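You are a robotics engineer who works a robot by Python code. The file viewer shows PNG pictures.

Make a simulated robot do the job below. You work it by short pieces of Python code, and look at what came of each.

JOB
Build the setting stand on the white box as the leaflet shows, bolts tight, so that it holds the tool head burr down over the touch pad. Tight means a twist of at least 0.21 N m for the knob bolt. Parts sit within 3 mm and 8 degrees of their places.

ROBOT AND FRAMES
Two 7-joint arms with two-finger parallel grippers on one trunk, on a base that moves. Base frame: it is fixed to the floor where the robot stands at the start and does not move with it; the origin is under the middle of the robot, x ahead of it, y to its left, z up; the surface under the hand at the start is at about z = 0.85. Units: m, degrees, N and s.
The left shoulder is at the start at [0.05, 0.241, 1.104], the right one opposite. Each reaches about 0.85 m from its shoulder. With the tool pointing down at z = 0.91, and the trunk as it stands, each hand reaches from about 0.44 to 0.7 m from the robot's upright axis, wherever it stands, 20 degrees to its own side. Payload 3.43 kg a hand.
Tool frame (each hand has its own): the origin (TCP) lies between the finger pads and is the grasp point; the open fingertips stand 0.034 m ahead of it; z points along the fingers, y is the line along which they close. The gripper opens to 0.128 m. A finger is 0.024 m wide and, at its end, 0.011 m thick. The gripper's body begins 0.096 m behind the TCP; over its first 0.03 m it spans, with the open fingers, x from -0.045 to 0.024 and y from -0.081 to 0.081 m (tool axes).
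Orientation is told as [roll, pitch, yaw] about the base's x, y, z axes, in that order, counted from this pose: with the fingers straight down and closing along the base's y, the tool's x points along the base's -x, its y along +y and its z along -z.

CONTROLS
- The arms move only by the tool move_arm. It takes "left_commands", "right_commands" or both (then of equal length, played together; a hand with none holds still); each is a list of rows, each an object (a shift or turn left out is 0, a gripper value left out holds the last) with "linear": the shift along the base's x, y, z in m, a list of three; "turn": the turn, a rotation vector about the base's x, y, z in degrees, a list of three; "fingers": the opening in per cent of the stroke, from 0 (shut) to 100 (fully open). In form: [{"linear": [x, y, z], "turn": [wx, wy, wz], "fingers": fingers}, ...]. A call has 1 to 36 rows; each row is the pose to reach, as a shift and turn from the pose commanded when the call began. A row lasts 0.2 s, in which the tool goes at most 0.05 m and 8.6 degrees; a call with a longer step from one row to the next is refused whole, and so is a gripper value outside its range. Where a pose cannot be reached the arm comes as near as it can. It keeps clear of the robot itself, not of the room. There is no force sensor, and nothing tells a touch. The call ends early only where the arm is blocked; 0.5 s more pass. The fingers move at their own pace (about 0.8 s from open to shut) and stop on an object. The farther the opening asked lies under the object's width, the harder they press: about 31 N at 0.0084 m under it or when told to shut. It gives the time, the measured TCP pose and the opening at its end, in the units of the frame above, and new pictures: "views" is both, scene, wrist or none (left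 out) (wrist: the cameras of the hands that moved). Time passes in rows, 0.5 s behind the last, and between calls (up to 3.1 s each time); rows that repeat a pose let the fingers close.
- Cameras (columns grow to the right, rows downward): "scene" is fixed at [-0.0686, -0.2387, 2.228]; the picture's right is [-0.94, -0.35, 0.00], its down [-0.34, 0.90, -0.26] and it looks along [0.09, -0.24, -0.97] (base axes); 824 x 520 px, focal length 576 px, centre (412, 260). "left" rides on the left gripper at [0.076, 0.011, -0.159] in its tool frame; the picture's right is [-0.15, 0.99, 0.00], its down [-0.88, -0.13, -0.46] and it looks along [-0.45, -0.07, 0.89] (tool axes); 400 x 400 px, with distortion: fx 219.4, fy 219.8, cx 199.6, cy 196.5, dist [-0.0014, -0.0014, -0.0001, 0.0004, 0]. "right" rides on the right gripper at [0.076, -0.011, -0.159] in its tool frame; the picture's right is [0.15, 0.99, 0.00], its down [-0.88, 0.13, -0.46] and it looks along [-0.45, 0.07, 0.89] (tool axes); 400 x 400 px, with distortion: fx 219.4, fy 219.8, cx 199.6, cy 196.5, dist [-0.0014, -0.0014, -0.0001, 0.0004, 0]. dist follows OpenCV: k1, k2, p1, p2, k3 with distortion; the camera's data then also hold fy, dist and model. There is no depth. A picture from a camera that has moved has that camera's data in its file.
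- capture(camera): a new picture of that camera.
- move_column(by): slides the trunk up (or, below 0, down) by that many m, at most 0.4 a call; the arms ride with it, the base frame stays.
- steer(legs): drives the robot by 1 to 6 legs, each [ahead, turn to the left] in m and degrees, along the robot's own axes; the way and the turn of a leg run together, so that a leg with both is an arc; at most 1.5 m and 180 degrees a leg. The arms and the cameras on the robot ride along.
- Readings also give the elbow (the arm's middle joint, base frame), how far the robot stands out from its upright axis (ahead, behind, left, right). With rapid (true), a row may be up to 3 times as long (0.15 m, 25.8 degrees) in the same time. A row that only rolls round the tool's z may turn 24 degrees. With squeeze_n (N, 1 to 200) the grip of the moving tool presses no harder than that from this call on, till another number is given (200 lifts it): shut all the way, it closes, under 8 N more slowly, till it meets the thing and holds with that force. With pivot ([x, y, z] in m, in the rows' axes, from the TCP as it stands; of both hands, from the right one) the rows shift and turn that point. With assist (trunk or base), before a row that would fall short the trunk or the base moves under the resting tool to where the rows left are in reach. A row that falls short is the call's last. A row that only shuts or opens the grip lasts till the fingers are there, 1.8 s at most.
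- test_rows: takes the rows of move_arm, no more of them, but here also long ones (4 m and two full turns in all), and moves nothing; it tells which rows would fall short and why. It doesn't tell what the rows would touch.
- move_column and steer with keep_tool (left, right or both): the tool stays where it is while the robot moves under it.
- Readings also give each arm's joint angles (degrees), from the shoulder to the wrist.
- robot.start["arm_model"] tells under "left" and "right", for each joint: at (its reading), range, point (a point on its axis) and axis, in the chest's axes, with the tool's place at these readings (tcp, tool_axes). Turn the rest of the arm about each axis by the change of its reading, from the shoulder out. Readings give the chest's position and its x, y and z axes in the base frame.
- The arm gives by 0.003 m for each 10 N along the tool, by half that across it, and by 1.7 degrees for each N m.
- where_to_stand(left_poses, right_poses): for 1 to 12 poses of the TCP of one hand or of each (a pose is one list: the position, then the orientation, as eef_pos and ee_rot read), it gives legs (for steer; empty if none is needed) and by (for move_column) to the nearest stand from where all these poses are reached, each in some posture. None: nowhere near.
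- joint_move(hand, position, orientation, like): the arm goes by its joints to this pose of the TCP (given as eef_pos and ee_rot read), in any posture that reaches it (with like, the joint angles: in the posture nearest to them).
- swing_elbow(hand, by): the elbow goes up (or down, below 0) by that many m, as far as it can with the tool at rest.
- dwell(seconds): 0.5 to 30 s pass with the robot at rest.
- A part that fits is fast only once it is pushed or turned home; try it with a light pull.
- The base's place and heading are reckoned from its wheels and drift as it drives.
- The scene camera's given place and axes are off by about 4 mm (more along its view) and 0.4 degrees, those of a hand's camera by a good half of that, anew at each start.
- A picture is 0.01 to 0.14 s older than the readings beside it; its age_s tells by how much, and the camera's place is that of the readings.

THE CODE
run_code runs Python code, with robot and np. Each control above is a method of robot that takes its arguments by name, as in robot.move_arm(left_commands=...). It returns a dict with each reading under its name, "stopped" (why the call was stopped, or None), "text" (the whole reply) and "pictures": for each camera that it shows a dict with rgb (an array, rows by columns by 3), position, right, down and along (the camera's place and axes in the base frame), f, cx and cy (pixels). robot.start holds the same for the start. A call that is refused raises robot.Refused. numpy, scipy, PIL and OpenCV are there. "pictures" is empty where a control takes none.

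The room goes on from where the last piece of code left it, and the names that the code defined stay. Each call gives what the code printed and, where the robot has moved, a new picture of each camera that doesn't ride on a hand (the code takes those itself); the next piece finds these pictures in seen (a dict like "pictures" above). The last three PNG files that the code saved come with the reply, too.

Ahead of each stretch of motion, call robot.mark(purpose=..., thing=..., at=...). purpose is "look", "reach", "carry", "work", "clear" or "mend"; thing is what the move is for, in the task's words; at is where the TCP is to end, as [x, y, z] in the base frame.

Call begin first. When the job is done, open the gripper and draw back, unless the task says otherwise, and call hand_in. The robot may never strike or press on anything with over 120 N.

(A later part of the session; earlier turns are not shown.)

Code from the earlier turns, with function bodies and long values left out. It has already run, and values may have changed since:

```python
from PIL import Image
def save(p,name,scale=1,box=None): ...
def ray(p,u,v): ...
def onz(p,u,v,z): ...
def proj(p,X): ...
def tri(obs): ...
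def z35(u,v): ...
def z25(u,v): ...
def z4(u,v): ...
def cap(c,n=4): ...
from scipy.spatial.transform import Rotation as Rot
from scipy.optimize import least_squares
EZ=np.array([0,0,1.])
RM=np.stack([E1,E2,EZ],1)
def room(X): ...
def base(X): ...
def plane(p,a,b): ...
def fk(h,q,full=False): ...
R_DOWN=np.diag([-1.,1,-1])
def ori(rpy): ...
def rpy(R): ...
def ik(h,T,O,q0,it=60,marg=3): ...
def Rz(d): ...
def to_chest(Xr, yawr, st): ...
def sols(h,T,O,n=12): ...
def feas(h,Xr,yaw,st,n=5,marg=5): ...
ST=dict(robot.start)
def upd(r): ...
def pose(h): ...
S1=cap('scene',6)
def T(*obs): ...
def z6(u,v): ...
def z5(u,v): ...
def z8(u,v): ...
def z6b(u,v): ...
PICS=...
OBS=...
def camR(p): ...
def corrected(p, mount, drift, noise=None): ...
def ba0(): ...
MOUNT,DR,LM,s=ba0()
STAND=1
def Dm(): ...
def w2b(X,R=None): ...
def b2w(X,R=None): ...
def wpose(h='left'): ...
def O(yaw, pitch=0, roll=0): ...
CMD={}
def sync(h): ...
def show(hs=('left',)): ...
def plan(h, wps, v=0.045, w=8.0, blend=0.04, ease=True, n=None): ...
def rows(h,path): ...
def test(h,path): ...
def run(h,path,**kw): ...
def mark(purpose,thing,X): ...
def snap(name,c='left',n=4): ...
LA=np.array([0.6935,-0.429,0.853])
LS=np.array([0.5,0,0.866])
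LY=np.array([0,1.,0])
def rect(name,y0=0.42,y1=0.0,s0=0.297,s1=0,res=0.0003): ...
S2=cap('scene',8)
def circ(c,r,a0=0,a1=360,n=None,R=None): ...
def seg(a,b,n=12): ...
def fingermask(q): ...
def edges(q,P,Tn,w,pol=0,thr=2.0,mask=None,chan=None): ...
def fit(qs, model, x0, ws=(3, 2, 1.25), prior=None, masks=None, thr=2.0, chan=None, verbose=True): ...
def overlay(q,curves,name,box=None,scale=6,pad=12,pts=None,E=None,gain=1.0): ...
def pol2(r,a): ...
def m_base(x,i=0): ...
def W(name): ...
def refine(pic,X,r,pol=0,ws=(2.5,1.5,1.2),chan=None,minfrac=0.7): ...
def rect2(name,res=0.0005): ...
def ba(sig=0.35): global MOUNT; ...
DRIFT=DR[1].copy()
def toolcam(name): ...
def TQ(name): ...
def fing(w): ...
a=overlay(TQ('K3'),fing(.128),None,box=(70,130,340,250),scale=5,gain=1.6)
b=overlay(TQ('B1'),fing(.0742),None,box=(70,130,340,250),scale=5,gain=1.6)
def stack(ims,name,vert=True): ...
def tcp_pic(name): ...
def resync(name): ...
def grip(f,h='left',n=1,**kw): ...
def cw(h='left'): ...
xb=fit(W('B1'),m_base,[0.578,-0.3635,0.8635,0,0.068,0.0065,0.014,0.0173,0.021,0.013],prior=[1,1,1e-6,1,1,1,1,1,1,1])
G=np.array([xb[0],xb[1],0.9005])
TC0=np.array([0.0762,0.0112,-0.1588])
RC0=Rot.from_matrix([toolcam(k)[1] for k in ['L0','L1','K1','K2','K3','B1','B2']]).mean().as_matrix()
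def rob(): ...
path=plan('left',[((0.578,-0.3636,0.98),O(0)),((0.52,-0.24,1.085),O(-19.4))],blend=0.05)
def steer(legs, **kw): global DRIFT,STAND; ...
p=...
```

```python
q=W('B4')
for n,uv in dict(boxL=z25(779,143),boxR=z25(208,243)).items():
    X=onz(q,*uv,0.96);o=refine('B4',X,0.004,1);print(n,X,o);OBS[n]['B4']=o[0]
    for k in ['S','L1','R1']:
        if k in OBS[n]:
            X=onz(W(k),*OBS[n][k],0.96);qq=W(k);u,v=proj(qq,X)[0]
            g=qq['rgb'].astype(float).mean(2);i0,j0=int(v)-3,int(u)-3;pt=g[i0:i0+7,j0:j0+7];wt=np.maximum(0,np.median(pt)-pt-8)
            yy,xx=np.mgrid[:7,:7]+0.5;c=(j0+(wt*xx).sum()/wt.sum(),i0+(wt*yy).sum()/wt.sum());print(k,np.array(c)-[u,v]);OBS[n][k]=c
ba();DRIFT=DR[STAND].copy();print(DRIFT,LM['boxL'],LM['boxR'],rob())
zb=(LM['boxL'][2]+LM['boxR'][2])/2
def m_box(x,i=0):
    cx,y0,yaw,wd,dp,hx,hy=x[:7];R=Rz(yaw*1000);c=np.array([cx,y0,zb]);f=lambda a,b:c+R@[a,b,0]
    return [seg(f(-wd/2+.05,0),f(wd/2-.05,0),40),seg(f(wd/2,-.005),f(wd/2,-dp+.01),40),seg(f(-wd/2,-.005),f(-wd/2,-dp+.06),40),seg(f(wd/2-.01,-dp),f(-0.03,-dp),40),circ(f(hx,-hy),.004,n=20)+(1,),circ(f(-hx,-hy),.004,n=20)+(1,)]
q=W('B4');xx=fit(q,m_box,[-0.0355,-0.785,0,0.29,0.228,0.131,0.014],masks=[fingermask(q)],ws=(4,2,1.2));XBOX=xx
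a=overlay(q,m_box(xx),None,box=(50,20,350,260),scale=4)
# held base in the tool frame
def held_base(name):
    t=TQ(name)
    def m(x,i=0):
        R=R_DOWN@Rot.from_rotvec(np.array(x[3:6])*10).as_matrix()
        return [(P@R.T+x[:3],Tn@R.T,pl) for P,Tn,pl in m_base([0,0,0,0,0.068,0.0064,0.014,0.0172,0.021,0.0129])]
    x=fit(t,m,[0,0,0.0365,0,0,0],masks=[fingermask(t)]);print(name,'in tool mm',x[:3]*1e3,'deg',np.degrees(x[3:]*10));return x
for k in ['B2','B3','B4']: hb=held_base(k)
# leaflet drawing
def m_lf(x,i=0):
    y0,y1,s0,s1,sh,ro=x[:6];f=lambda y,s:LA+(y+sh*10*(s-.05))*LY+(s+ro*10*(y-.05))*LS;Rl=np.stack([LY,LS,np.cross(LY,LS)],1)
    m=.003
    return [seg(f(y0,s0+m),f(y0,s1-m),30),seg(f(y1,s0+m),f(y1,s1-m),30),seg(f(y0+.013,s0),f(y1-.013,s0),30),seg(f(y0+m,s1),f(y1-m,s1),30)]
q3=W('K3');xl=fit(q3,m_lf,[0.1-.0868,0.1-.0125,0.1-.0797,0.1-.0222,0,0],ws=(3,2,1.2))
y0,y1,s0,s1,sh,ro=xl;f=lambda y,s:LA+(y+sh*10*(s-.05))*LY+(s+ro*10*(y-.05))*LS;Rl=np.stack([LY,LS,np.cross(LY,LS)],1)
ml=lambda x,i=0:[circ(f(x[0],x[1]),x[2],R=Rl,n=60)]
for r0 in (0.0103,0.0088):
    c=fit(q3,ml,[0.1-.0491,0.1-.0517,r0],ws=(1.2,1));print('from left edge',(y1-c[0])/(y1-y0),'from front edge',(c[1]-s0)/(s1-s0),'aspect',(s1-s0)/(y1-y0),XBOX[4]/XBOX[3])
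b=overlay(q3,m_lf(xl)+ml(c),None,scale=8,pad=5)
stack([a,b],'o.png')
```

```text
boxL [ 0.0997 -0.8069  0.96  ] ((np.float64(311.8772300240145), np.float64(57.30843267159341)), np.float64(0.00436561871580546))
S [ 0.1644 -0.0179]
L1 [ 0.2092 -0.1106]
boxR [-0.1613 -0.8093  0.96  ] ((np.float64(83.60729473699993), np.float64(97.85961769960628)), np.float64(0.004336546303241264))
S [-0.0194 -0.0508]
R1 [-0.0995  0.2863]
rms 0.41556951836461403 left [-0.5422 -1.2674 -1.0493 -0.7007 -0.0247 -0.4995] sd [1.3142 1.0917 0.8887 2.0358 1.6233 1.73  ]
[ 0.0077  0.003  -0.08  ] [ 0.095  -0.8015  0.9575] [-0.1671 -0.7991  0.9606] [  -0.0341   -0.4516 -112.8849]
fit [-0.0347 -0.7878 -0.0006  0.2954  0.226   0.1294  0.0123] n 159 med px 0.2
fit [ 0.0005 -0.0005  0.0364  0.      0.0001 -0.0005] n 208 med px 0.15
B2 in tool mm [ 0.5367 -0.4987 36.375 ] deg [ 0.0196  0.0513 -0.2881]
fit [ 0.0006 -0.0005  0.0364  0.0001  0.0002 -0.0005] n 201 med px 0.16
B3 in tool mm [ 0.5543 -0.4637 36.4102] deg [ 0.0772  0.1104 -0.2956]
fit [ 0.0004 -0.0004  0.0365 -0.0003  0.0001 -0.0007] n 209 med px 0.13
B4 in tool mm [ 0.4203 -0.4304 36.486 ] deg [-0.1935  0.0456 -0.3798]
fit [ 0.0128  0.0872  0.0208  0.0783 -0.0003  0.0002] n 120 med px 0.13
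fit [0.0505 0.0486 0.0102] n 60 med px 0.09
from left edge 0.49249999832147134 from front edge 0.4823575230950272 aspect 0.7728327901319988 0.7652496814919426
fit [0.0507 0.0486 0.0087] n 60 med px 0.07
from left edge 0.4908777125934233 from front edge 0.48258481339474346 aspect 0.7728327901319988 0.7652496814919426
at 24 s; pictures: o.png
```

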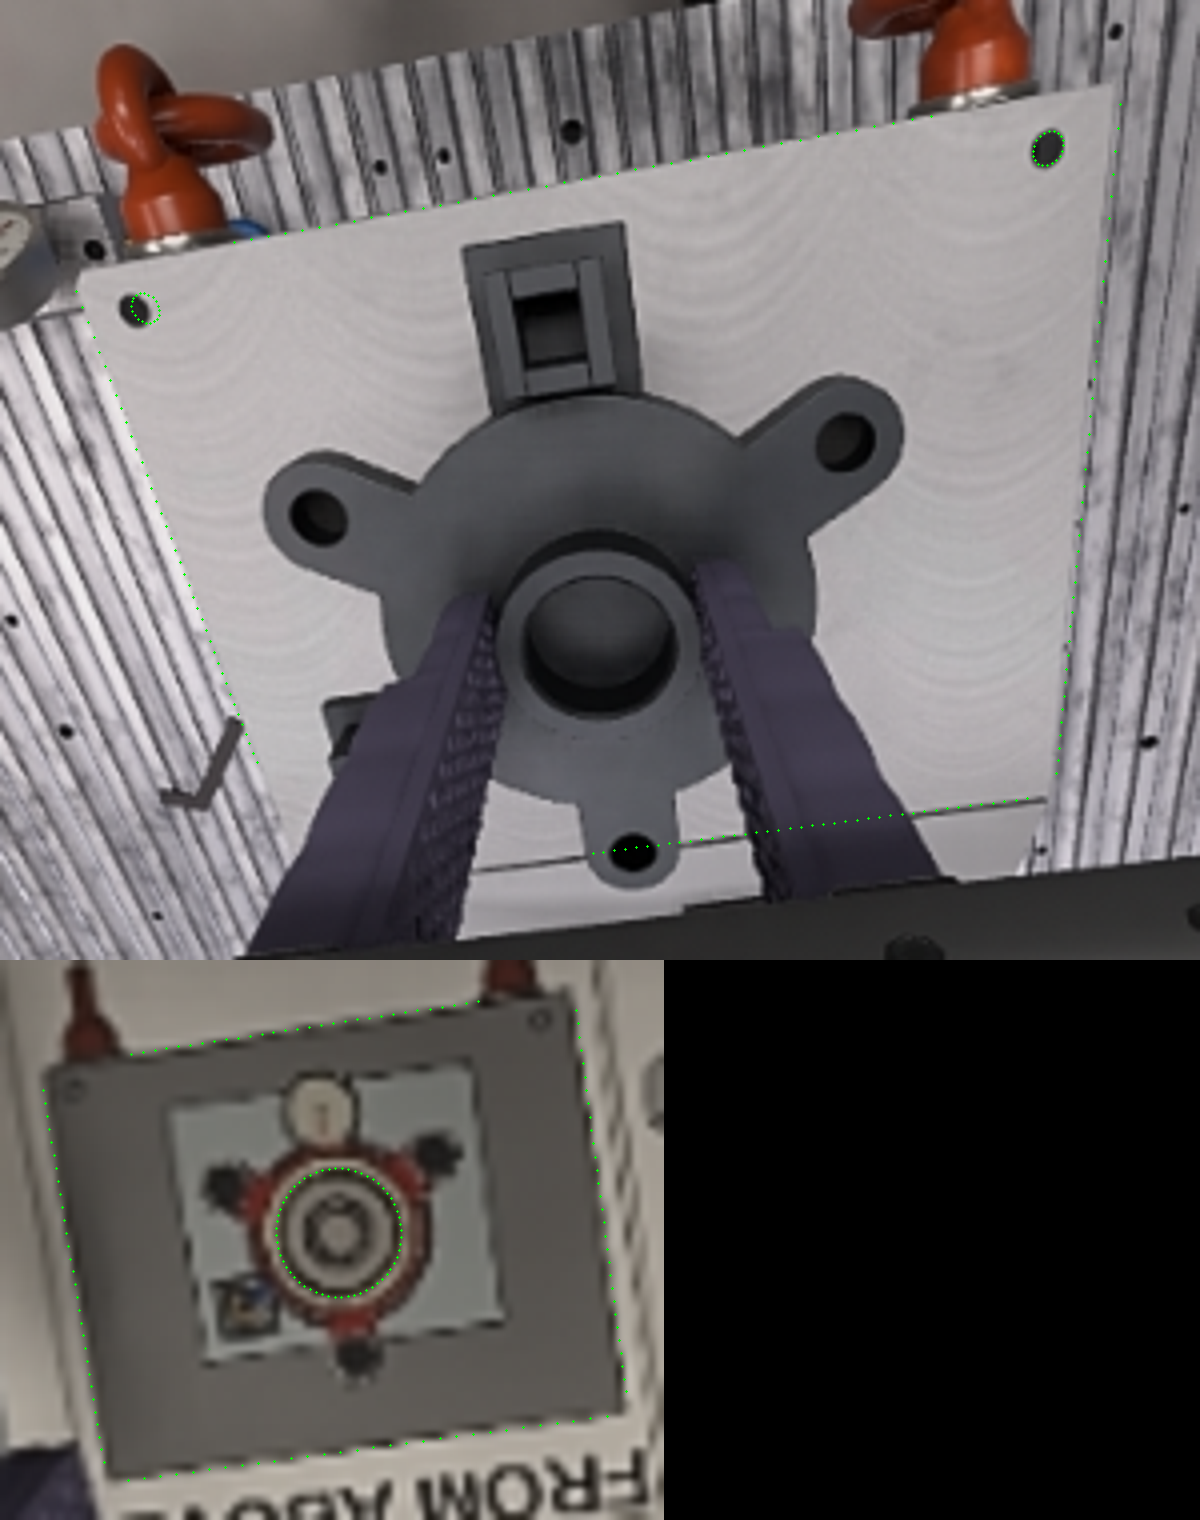

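```python
q=W('B4');hL=onz(q,*OBS['boxL']['B4'],zb);hR=onz(q,*OBS['boxR']['B4'],zb);print(hL,hR,onz(q,*z25(175,217),zb),onz(q,*z25(820,102),zb))
ex=(hL-hR)/np.linalg.norm(hL-hR);ey=np.cross(EZ,ex);BYAW=np.degrees(np.arctan2(ex[1],ex[0]))
C0=(hL+hR)/2+0.002*ex-(0.109-0.0123)*ey;print(C0,BYAW)
resync('B4')
Rt=O(-90+BYAW-0.3)
G=C0+[0,0,0.0135]-Rt@np.array([0.0005,-0.0005,0.0364])
path=plan('left',[(G+[0,0,0.012],Rt)],v=0.025)
path+=[(w2b(G+[0,0,dz]),path[-1][1],None) for dz in (0.006,0.002,-0.0012)]
run('left',path);show()
p=snap('B5');print('target',G,'tcp',tcp_pic('B5')[0],rpy(tcp_pic('B5')[1]));hb=held_base('B5')
for n in ('boxL','boxR'):
    o=refine('B5',LM[n],0.0043,1);OBS[n]['B5']=o[0];print(n,onz(W('B5'),*o[0],zb),tri([(W('B4'),*OBS[n]['B4']),(W('B5'),*o[0])]))
save(p,'l.png',2.5)
```

```text
[ 0.0943 -0.8015  0.9591] [-0.1679 -0.7991  0.9591] [-0.1788 -0.7855  0.9591] [ 0.1102 -0.789   0.9591]
[-0.0357 -0.897   0.9591] -0.5256725726077847
stopped None t 25.6 robot [-0.1143, -0.4426, -122.1] chest z 1.2144
left w [-0.0372 -0.8991  1.0101] rpy [ -0.1   0.1 -90.8] open 0.0461 q [98.2, 45.2, -93.5, 114.1, -83.8, 89.7, -89.2] elbow [ 0.266 -0.886  1.245] cmd-meas mm [ 2.1  1.6 -2.3]
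target [-0.0352 -0.8975  1.009 ] tcp [-0.0376 -0.8987  1.0101] [ -0.0756   0.1791 -91.0304]
fit [ 0.0004 -0.0004  0.0364 -0.0002 -0.0001 -0.0006] n 207 med px 0.13
B5 in tool mm [ 0.4368 -0.444  36.362 ] deg [-0.0905 -0.0537 -0.3608]
boxL [ 0.0933 -0.8014  0.9591] (array([ 0.0966, -0.8011,  0.9535]), [0.00027892136782763625, 0.00027892136782757814])
boxR [-0.1707 -0.7987  0.9591] (array([-0.162 , -0.7997,  0.9714]), [0.00030807672615393555, 0.00030807672615426943])
at 26 s; pictures: scene, l.png
```

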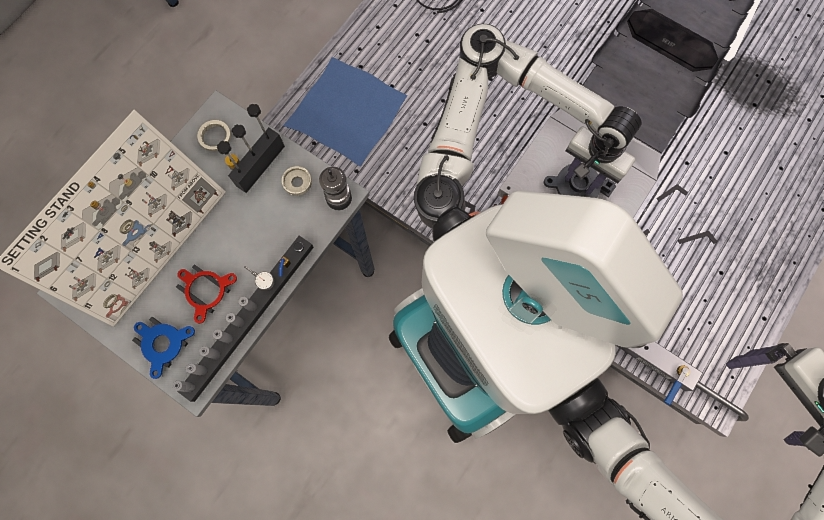

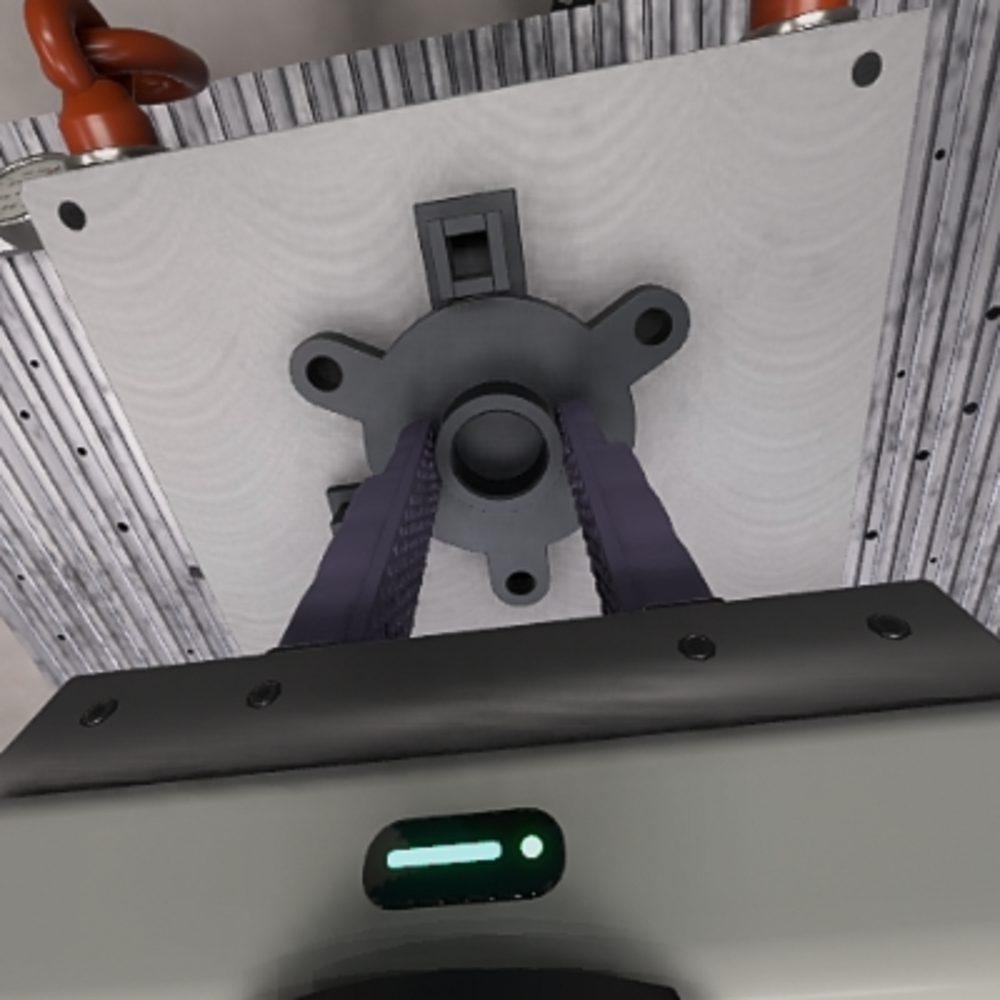

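```python
S3=cap('scene',8);PICS['S3']=dict(p=S3,cam='scene',stand=None)
q=W('S3')
def height_over(q,uv,xy):
    o,d=ray(q,*uv);t=((np.array(xy)-o[:2])@d[:2])/(d[:2]@d[:2]);return o+t*d
holes=[tri([(W('S'),*z8(*a)),(W('L1'),*z6b(*b))])[0] for a,b in zip([(435,650),(549,515),(665,383)],[(587,833),(505,903),(430,968)])]
for h,k in zip(holes,[(312,460),(431,330),(551,163)]): print(h,height_over(q,z8(*k),h[:2]))
print('ring',onz(q,*z8(229,358),0.87),'r',np.linalg.norm(onz(q,*z8(97,365),0.87)-onz(q,*z8(362,350),0.87))/2)
print('rack',[onz(q,*z8(*a),0.92)[:2] for a in [(345,685),(430,745),(750,360),(670,298)]])
save(PICS['K2']['p'],'a.png',2.5);save(PICS['K3']['p'],'b.png',2.5)
save(S2,'c.png',6,(160,80,360,260))
```

```text
[ 0.664  -0.4792  0.9194] [ 0.663  -0.4822  1.0461]
[ 0.6634 -0.5343  0.9195] [ 0.6637 -0.5335  1.0411]
[ 0.6642 -0.5902  0.9164] [ 0.6637 -0.5913  1.05  ]
ring [ 0.8082 -0.5294  0.87  ] r 0.04268607216323303
rack [array([ 0.6787, -0.4547]), array([ 0.6449, -0.4542]), array([ 0.6443, -0.6109]), array([ 0.678 , -0.6135])]
at 26 s; pictures: a.png, b.png, c.png
```

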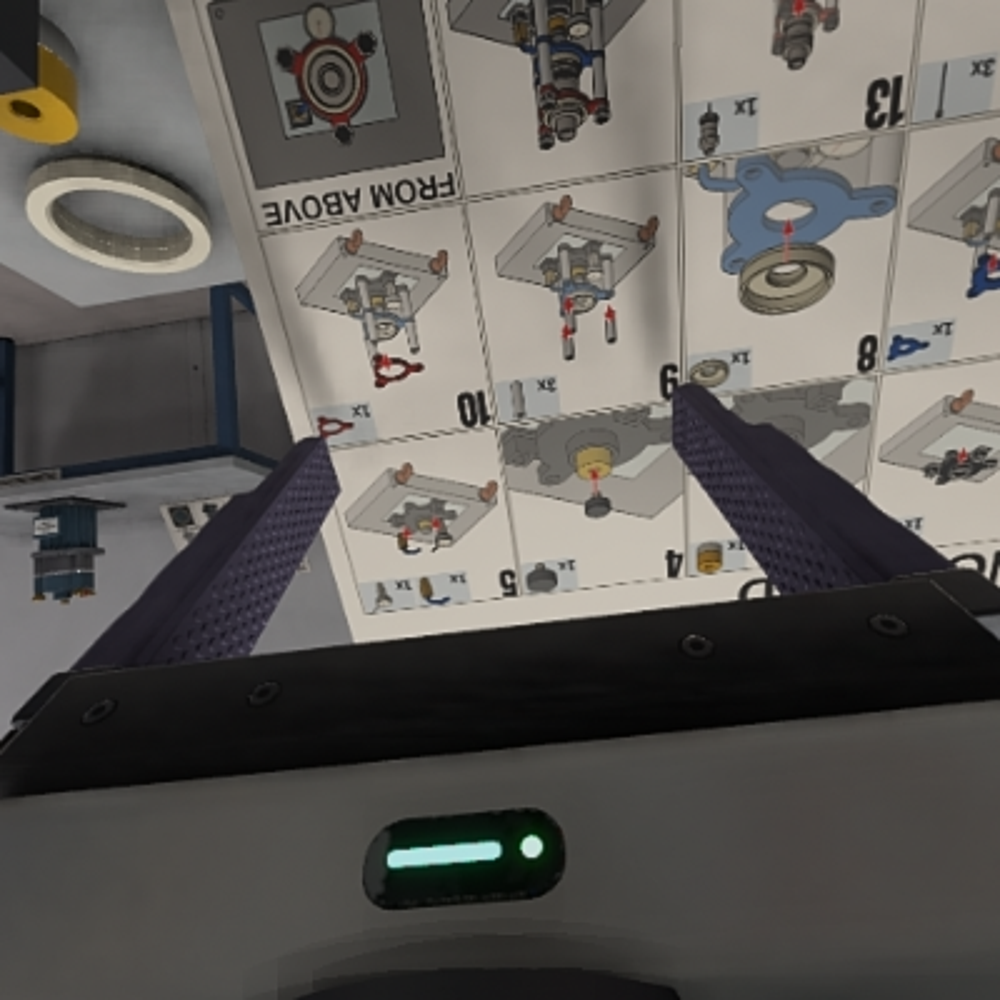

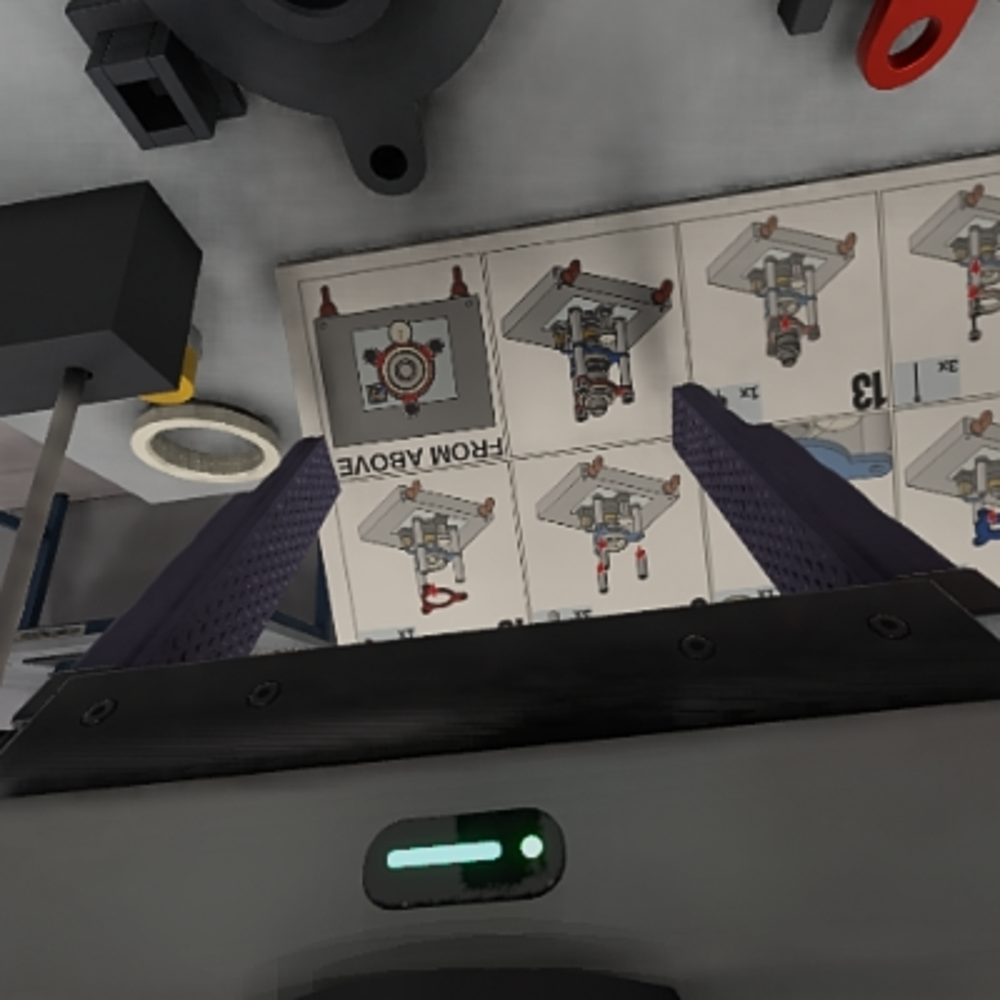

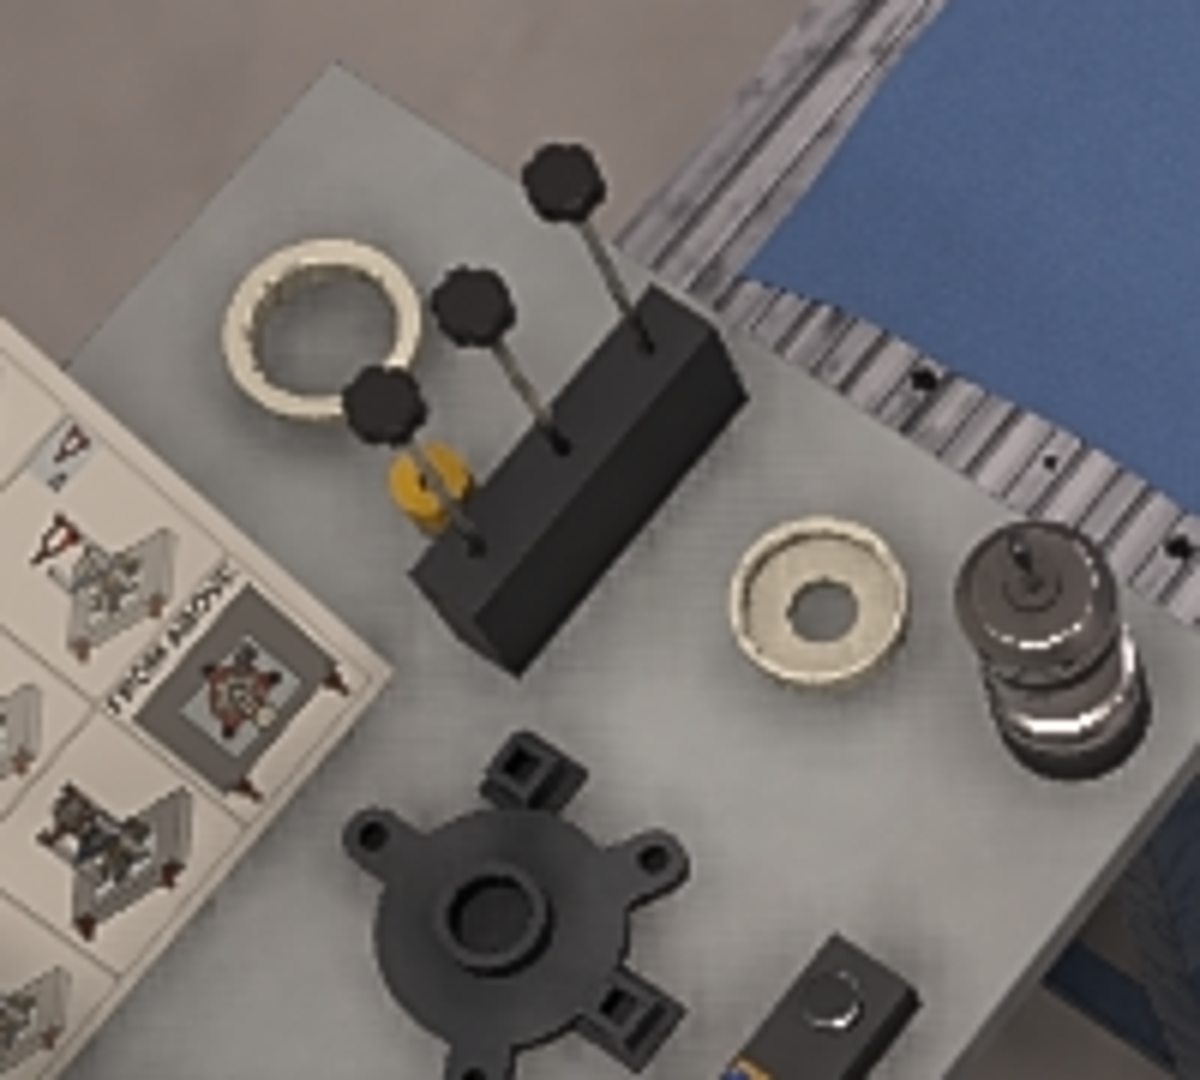

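```python
OBS['yellow']['K2']=z25(24,108);OBS['yellow'].pop('S')
print(tri([(W('K2'),*z25(24,108)),(W('L1'),*OBS['yellow']['L1']),(W('S'),*z8(368,562))]))
def boxw(lo,hi,T,R,n=8):
    out=[]
    for a in range(3):
        b,c=[k for k in range(3) if k!=a]
        for u in (lo[b],hi[b]):
            for v in (lo[c],hi[c]):
                p=np.zeros(3);p[b]=u;p[c]=v;p0=p.copy();p1=p.copy();p0[a]=lo[a];p1[a]=hi[a];out.append(seg(T+R@p0,T+R@p1,n))
    return out
PICS['S1']=dict(p=S1,cam='scene',stand=None)
ims=[]
def wrec(X,e,d):
    D=Rot.from_rotvec([0,0,d[2]]).as_matrix();return D@room(X)+[d[0],d[1],0],D@RM.T@ori(e)
for pic,(Tt,Rt),s in [('S',wrec([0.3689,-0.0508,1.1949],[0,0,0.1],DR[0]),1),('S1',wrec([0.2696,-0.4465,1.3062],[0,0,-53.3],DR[1]),1),('S1',wrec([-0.0105,-0.5483,1.3098],[0.1,0.1,-53.2],DR[1]),-1)]:
    cs=boxw([-.045,-.081,-.126],[.024,.081,-.096],Tt,Rt,12)
    ims.append(overlay(W(pic),cs,None,scale=5,pad=32,pts=[Tt+Rt@[.076,s*.011,-.159],Tt+Rt@[0,0,-.236]],gain=1.4))
stack(ims[:2],'o.png',vert=False);ims[2].save('o2.png')
```

```text
(array([ 0.7187, -0.4976,  0.8817]), [0.0011467001809258462, 0.0003804577025625468, 0.0007698217251566259])
at 26 s; pictures: o.png, o2.png
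```

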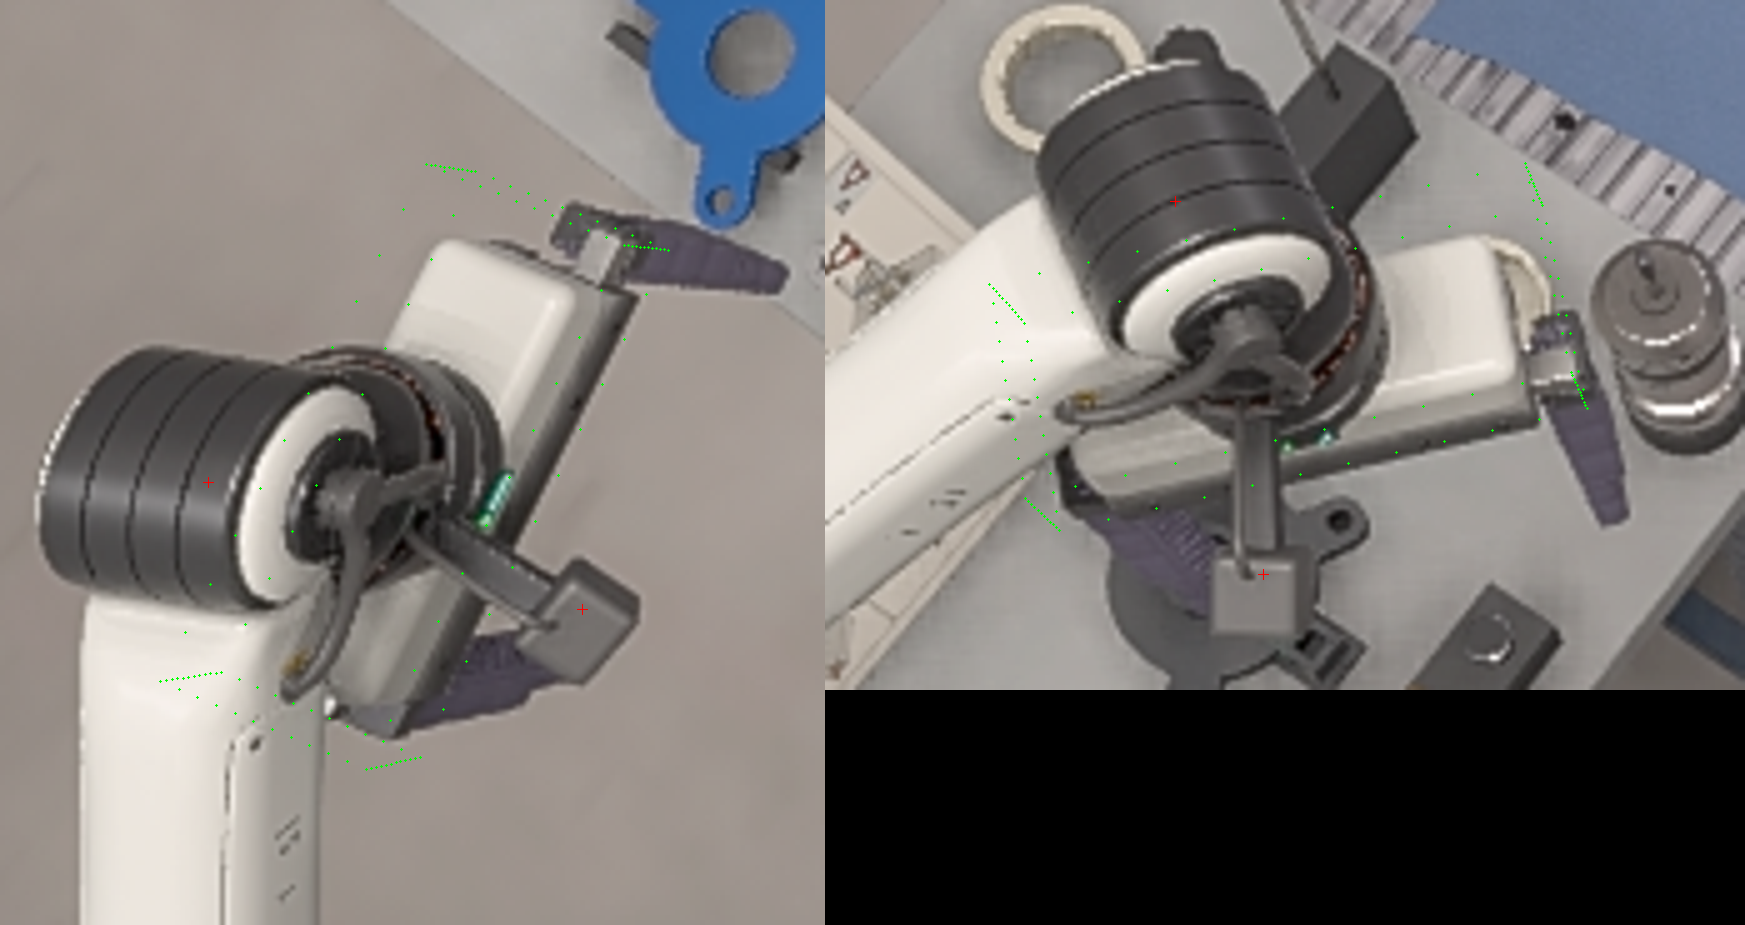

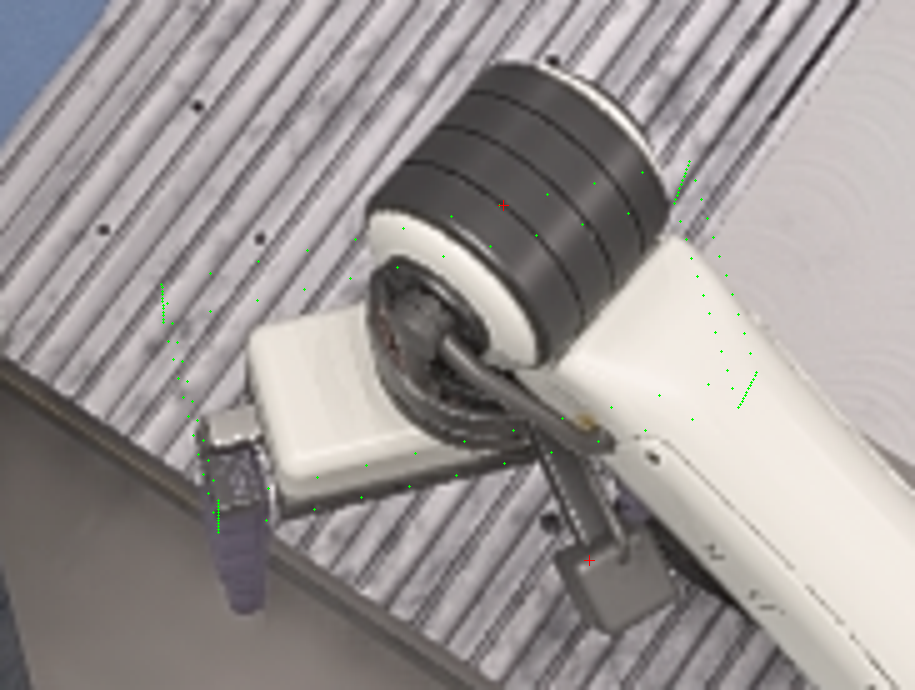

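```python
ba();DRIFT=DR[STAND].copy();resync('B5')
q=W('B5');zb=(LM['boxL'][2]+LM['boxR'][2])/2
P0,R0_=cw();print(P0,zb)
mark('clear','base of the stand',P0+[0,0,0.12])
path=[(CMD['left'][0],CMD['left'][1],52)]+plan('left',[(P0+[0,0,0.05],R0_),(P0+[0.02,0,0.12],O(-50))],blend=0.03)
run('left',path);show()
p=snap('B6');save(p,'l.png',3,(40,0,400,260))
save(S2,'s.png',8,(50,200,180,320))
```

```text
rms 0.4189093461651861 left [-0.583  -1.243  -0.9558 -0.5907  0.1519 -0.4247] sd [1.3133 1.0898 0.8839 2.0175 1.6102 1.7252]
[-0.0376 -0.8977  1.0098] 0.9604642109186102
stopped None t 28.2 robot [-0.1143, -0.4426, -122.1] chest z 1.2131
left w [-0.0172 -0.8981  1.1288] rpy [ -0.2  -0.3 -49.5] open 0.0667 q [112.6, 46.3, -88.8, 109.8, -69.4, 101.0, -50.6] elbow [ 0.273 -0.872  1.302] cmd-meas mm [-0.4  0.4  1. ]
at 28 s; pictures: scene, l.png, s.png
```

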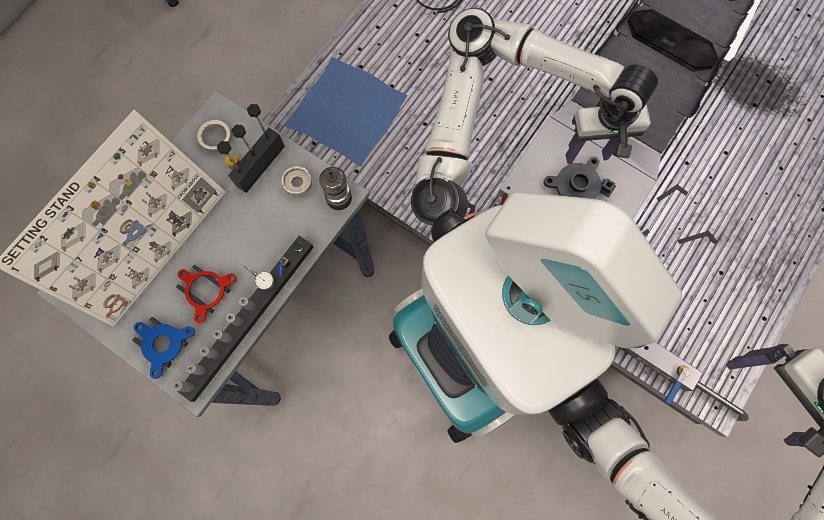

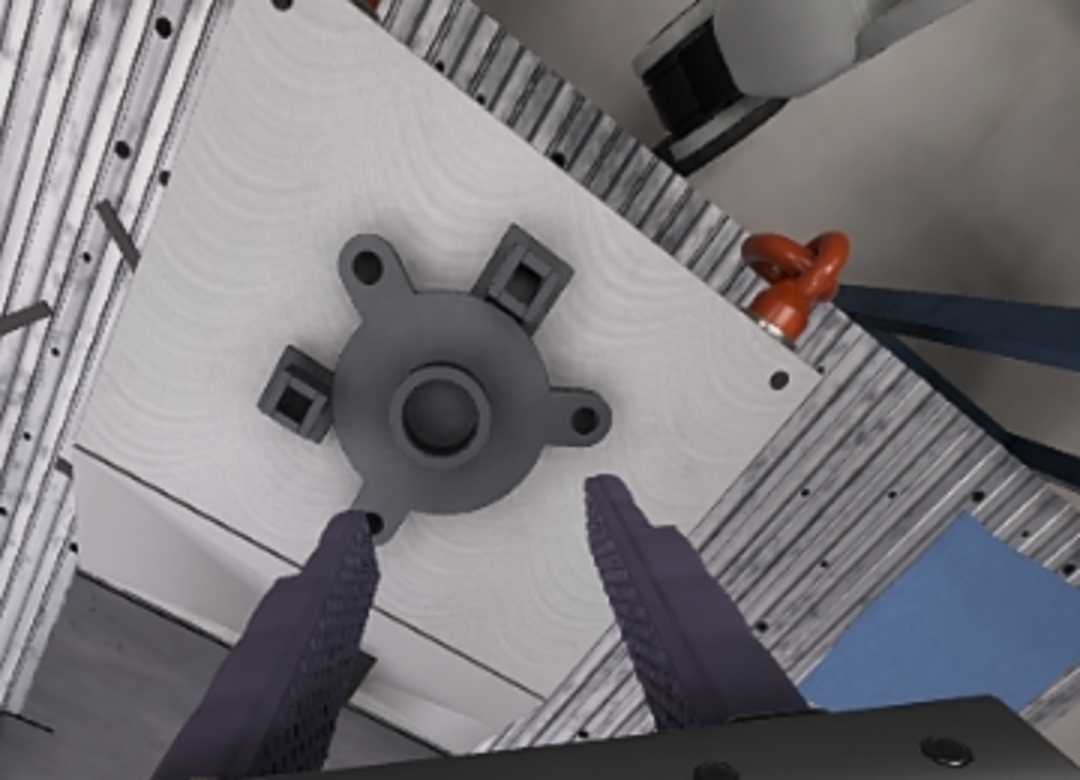

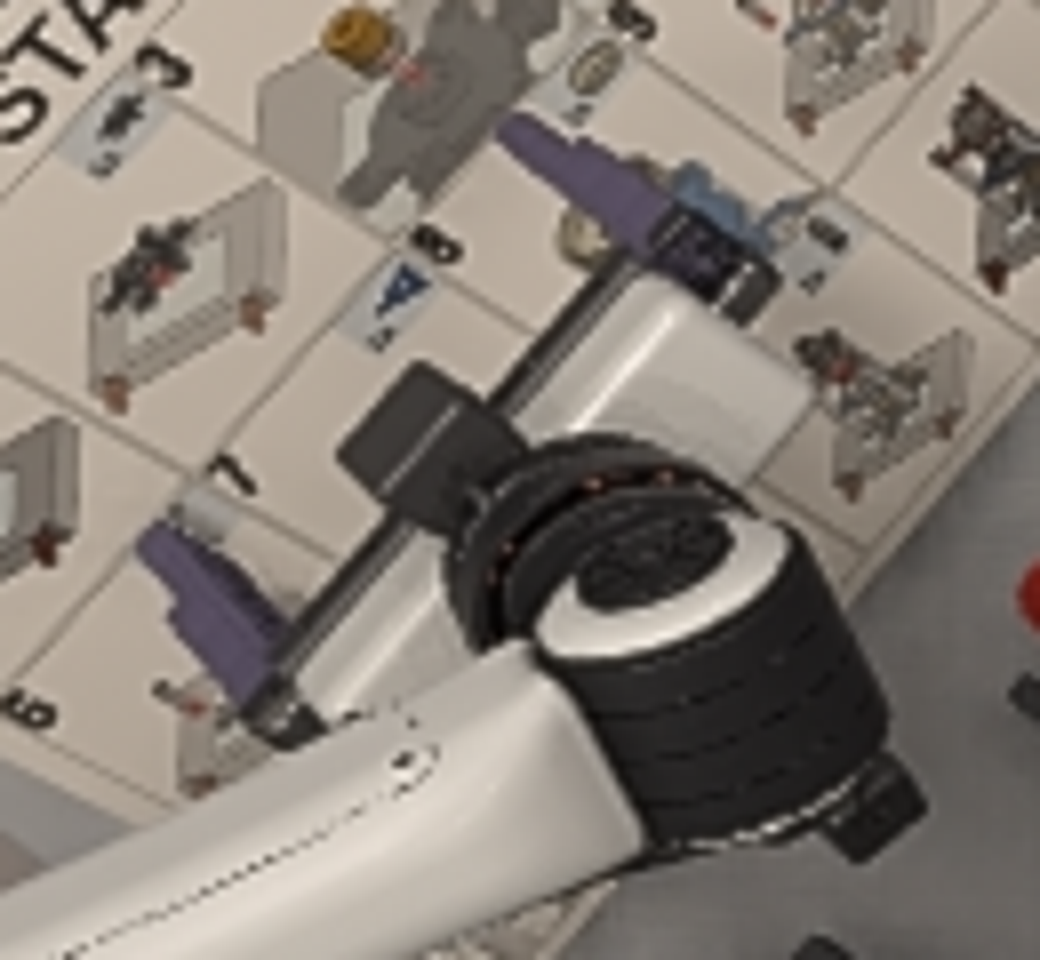

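```python
def fit_base(name,c0=None,yaw0=None,ws=(3,2,1.25),boss=True,skip=(),zfree=False,ret=False):
    q=W(name);c0=BASE['c'] if c0 is None else c0;yaw0=BASE['yaw'] if yaw0 is None else yaw0
    def m(x,i=0):
        cs=m_base([x[0],x[1],x[2],x[3],0.068,0.0064,0.014,0.0172,0.021,0.0129])
        return [c for k,c in enumerate(cs) if k not in skip and (boss or k!=3)]
    x=fit(q,m,list(c0)+[yaw0/1000],ws=ws,masks=[fingermask(q)],prior=[1,1,1 if zfree else 0.0005,1])
    fit_base.curves=m(x);return x[:3],x[3]*1000
BASE=dict(c=np.array([-0.038,-0.898,0.974]),yaw=-90.7)
c,yw=fit_base('B6',zfree=True);print(c,yw);BASE=dict(c=c,yaw=yw)
o=refine('B6',LM['boxL'],0.0043,1);print(onz(W('B6'),*o[0],c[2]-0.0135))
mark('reach','yellow touch pad body',(0.72,-0.498,0.904))
steer([[0,56]])
p0,R0_=cw();y0=rpy(R0_)[2];print(p0,y0)
YL=np.array([0.7187,-0.4976,0.8817]);RY=O(180,8)
GY=YL+[0,0,-0.014]-RY[:,2]*0.034
H=GY-RY[:,2]*0.205
path=plan('left',[((p0+H)/2+[0,0,0.01],O((y0+180)/2,4),45),(H,RY)],w=8.5,blend=0.1)
print(H,len(path));test('left',path+plan('left',[(GY,RY)])[-1:])
```

```text
fit [-0.0387 -0.8968  0.9735 -0.0917] n 184 med px 0.13
[-0.0387 -0.8968  0.9735] -91.69431371646925
[ 0.0926 -0.801   0.96  ]
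STOPPED time_s: 34.8
left_eef_pos: [0.1524, -0.7963, 1.1282]
left_ee_rot: [-0.1, -0.4, -14.6]
left_width: 0.0667
left_joint angles: [112.6, 46.2, -88.8, 109.8, -69.5, 101.0, -50.7]
left_elbow: [0.3769, -0.6066, 1.3036]
right_eef_pos: [-0.3902, -0.7913, 1.3104]
right_ee_rot: [0.1, -0.1, -78.1]
right_width: 0.1279
right_joint angles: [1.5, 126.6, 40.4, 100.9, -40.8, 114.7, -144.3]
right_elbow: [-0.5775, -0.6035, 1.4067]
trunk travel left (down, up): [-0.384, 0.017]
robot x, y, heading: [-0.1178, -0.4427, -78.1]
stands out: [0.468, 0.28, 0.511, 0.556]
chest position: [-0.1189, -0.4456, 1.213]
chest axes: [[0.2052, -0.9787, 0.0], [0.9787, 0.2052, 0.0], [0.0, 0.0, 1.0]]
stopped in leg 1: the robot was blocked (the scanner: something stands in the base's way); the commanded pose is now the measured one
reckoned [ -0.035  -0.452 -69.282] commanded [ -0.032  -0.451 -57.282]
[ 0.3466 -0.6856  1.1282] 6.218116814244901
[ 0.752  -0.4976  1.1044] 22
every row is in reach
at 35 s; pictures: scene
```

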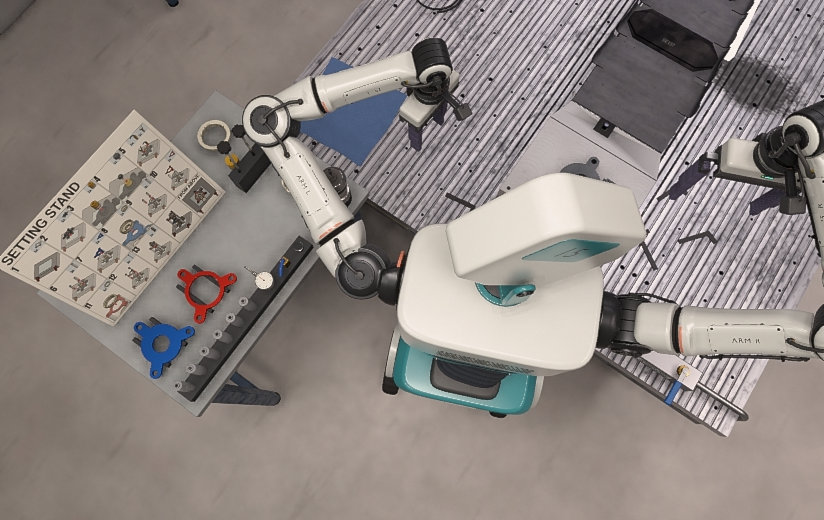

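```python
def set_robot(x,y,h):
    global DRIFT
    xr,yr,hr=ST['robot x, y, heading'];th=np.radians(h-hr-13.8);pr=Rot.from_rotvec([0,0,th]).as_matrix()@room([xr,yr,0])
    DRIFT=np.array([x-pr[0],y-pr[1],th]);DR[STAND]=DRIFT.copy()
set_robot(-0.033,-0.4515,-68.2)
p=snap('C1');save(p,'l.png',2.5);p=snap('C1r','right');save(p,'r.png',2.5)
print(wpose('left')[0],wpose('right')[0])
```

```text
[ 0.294  -0.7534  1.1282] [-0.2414 -0.8417  1.3104]
at 35 s; pictures: l.png, r.png
```

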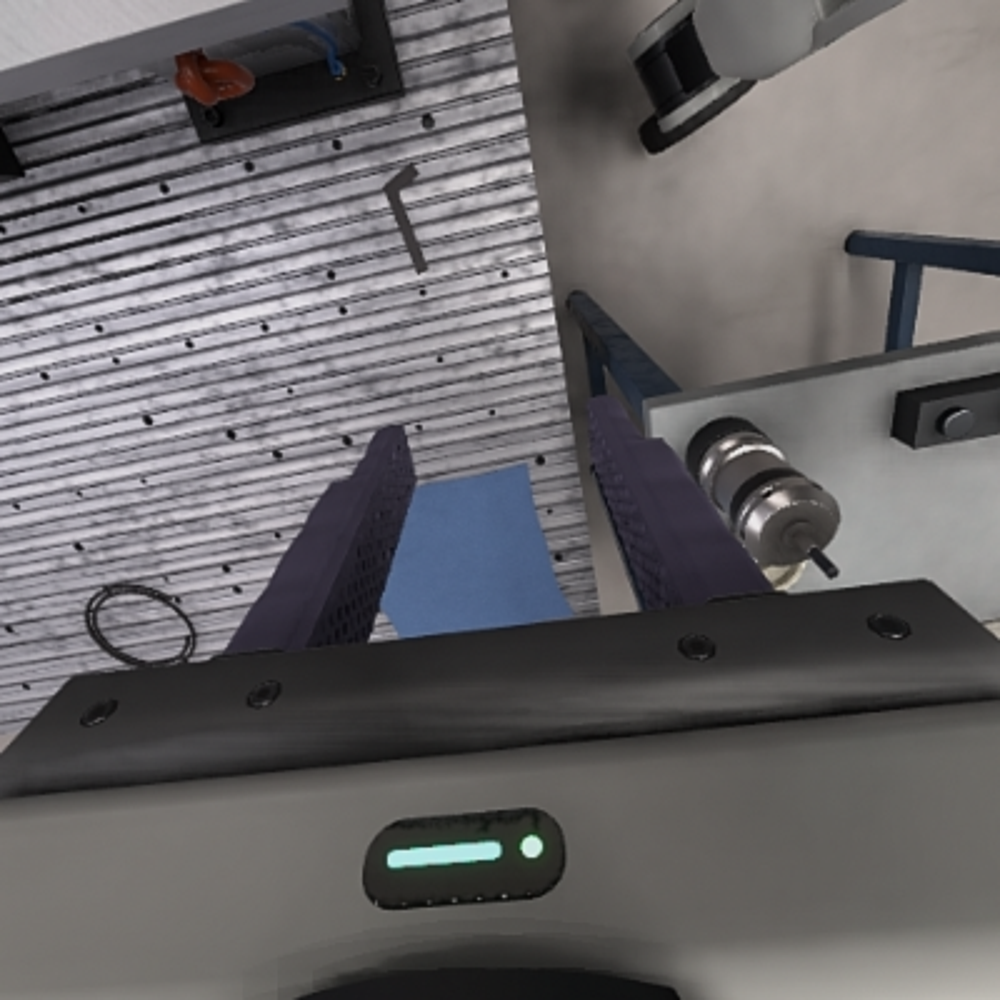

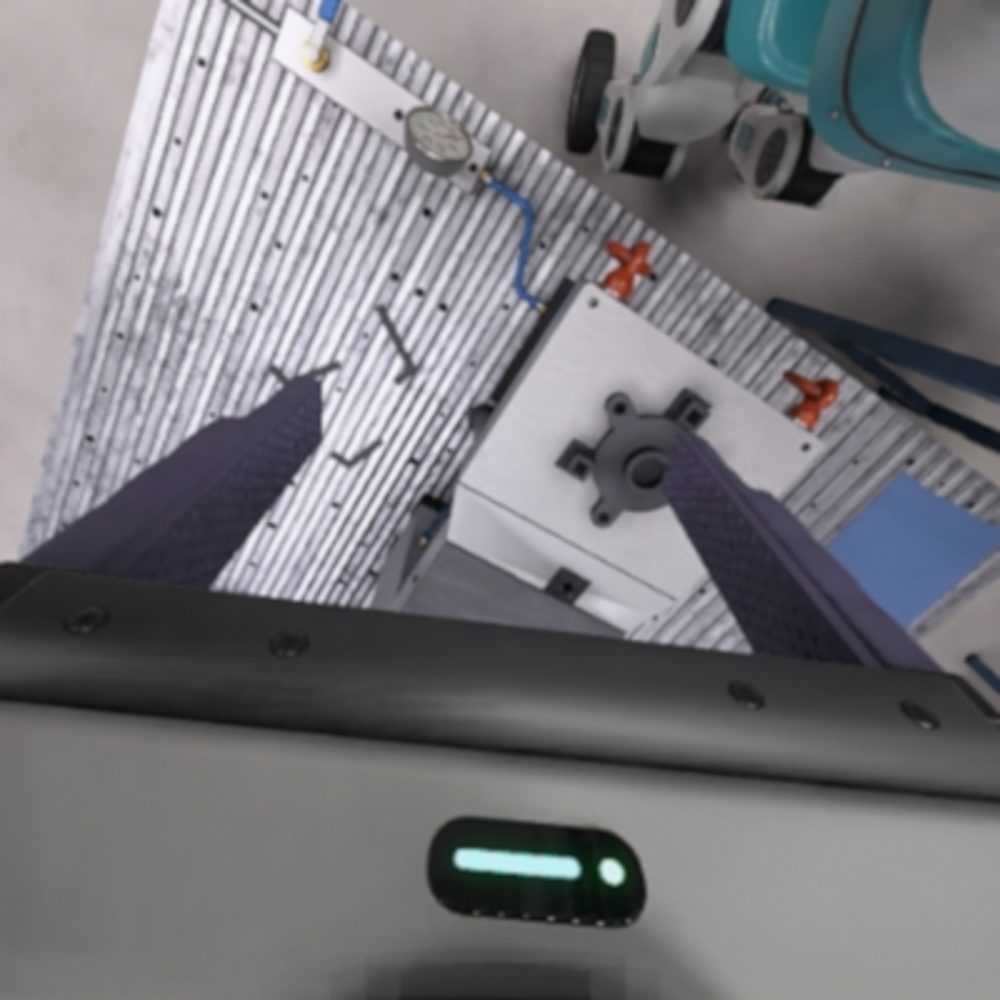

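```python
def localize(obs,apply=True):
    # obs: list of (picname, world point, (u,v)); solves the drift of the present stand
    global DRIFT
    def f(d): return np.concatenate([proj(corrected(PICS[k]['p'],MOUNT[PICS[k]['cam']],d),X)[0]-uv for k,X,uv in obs])
    s=least_squares(f,DRIFT,loss='soft_l1',x_scale=1e-3)
    old=rob();DRIFT=s.x.copy();DR[STAND]=DRIFT.copy();print('localized',old.round(3),'->',rob().round(3),'res',s.fun.round(1))
localize([('C1r',LM['boxL'],z25(806,447)),('C1r',LM['boxR'],z25(594,302)),('C1',LM['pad'],z25(955,423)),('C1',LM['burr'],z25(832,573))])
p0,R0_=cw();y0=rpy(R0_)[2];print(p0,y0)
path=plan('left',[((p0+H)/2+[0,0,0.015],O((y0+180)/2,4),45),(H,RY)],w=8.5,blend=0.1)
test('left',path+plan('left',[(GY,RY)])[-1:])
run('left',path);show()
p=snap('Y1');save(p,'l.png',3,(0,0,400,260))
```

```text
localized [ -0.033  -0.452 -68.2  ] -> [ -0.037  -0.452 -67.168] res [-1.  -0.2  0.9  0.3 10.6  0.4 -1.  -0.4]
[ 0.2956 -0.7478  1.1282] -3.6676976103617602
left hand would fall short: row 22, 23, 24 (row 22: joint 7 at its end (1 is at the shoulder); short by 0.011 m and 150.0 degrees; another posture of the arm reaches the last pose; with assist the robot looks for a place from which the rows are in reach)
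stopped None t 40.6 robot [-0.1178, -0.4427, -78.1] chest z 1.2142
left w [ 0.7527 -0.4987  1.1062] rpy [  0.1  -7.9 179.7] open 0.0577 q [122.9, 69.7, -115.4, 29.0, -86.4, 109.4, 24.7] elbow [ 0.51  -0.397  1.272] cmd-meas mm [-0.7  1.1 -1.8]
at 41 s; pictures: scene, l.png
```

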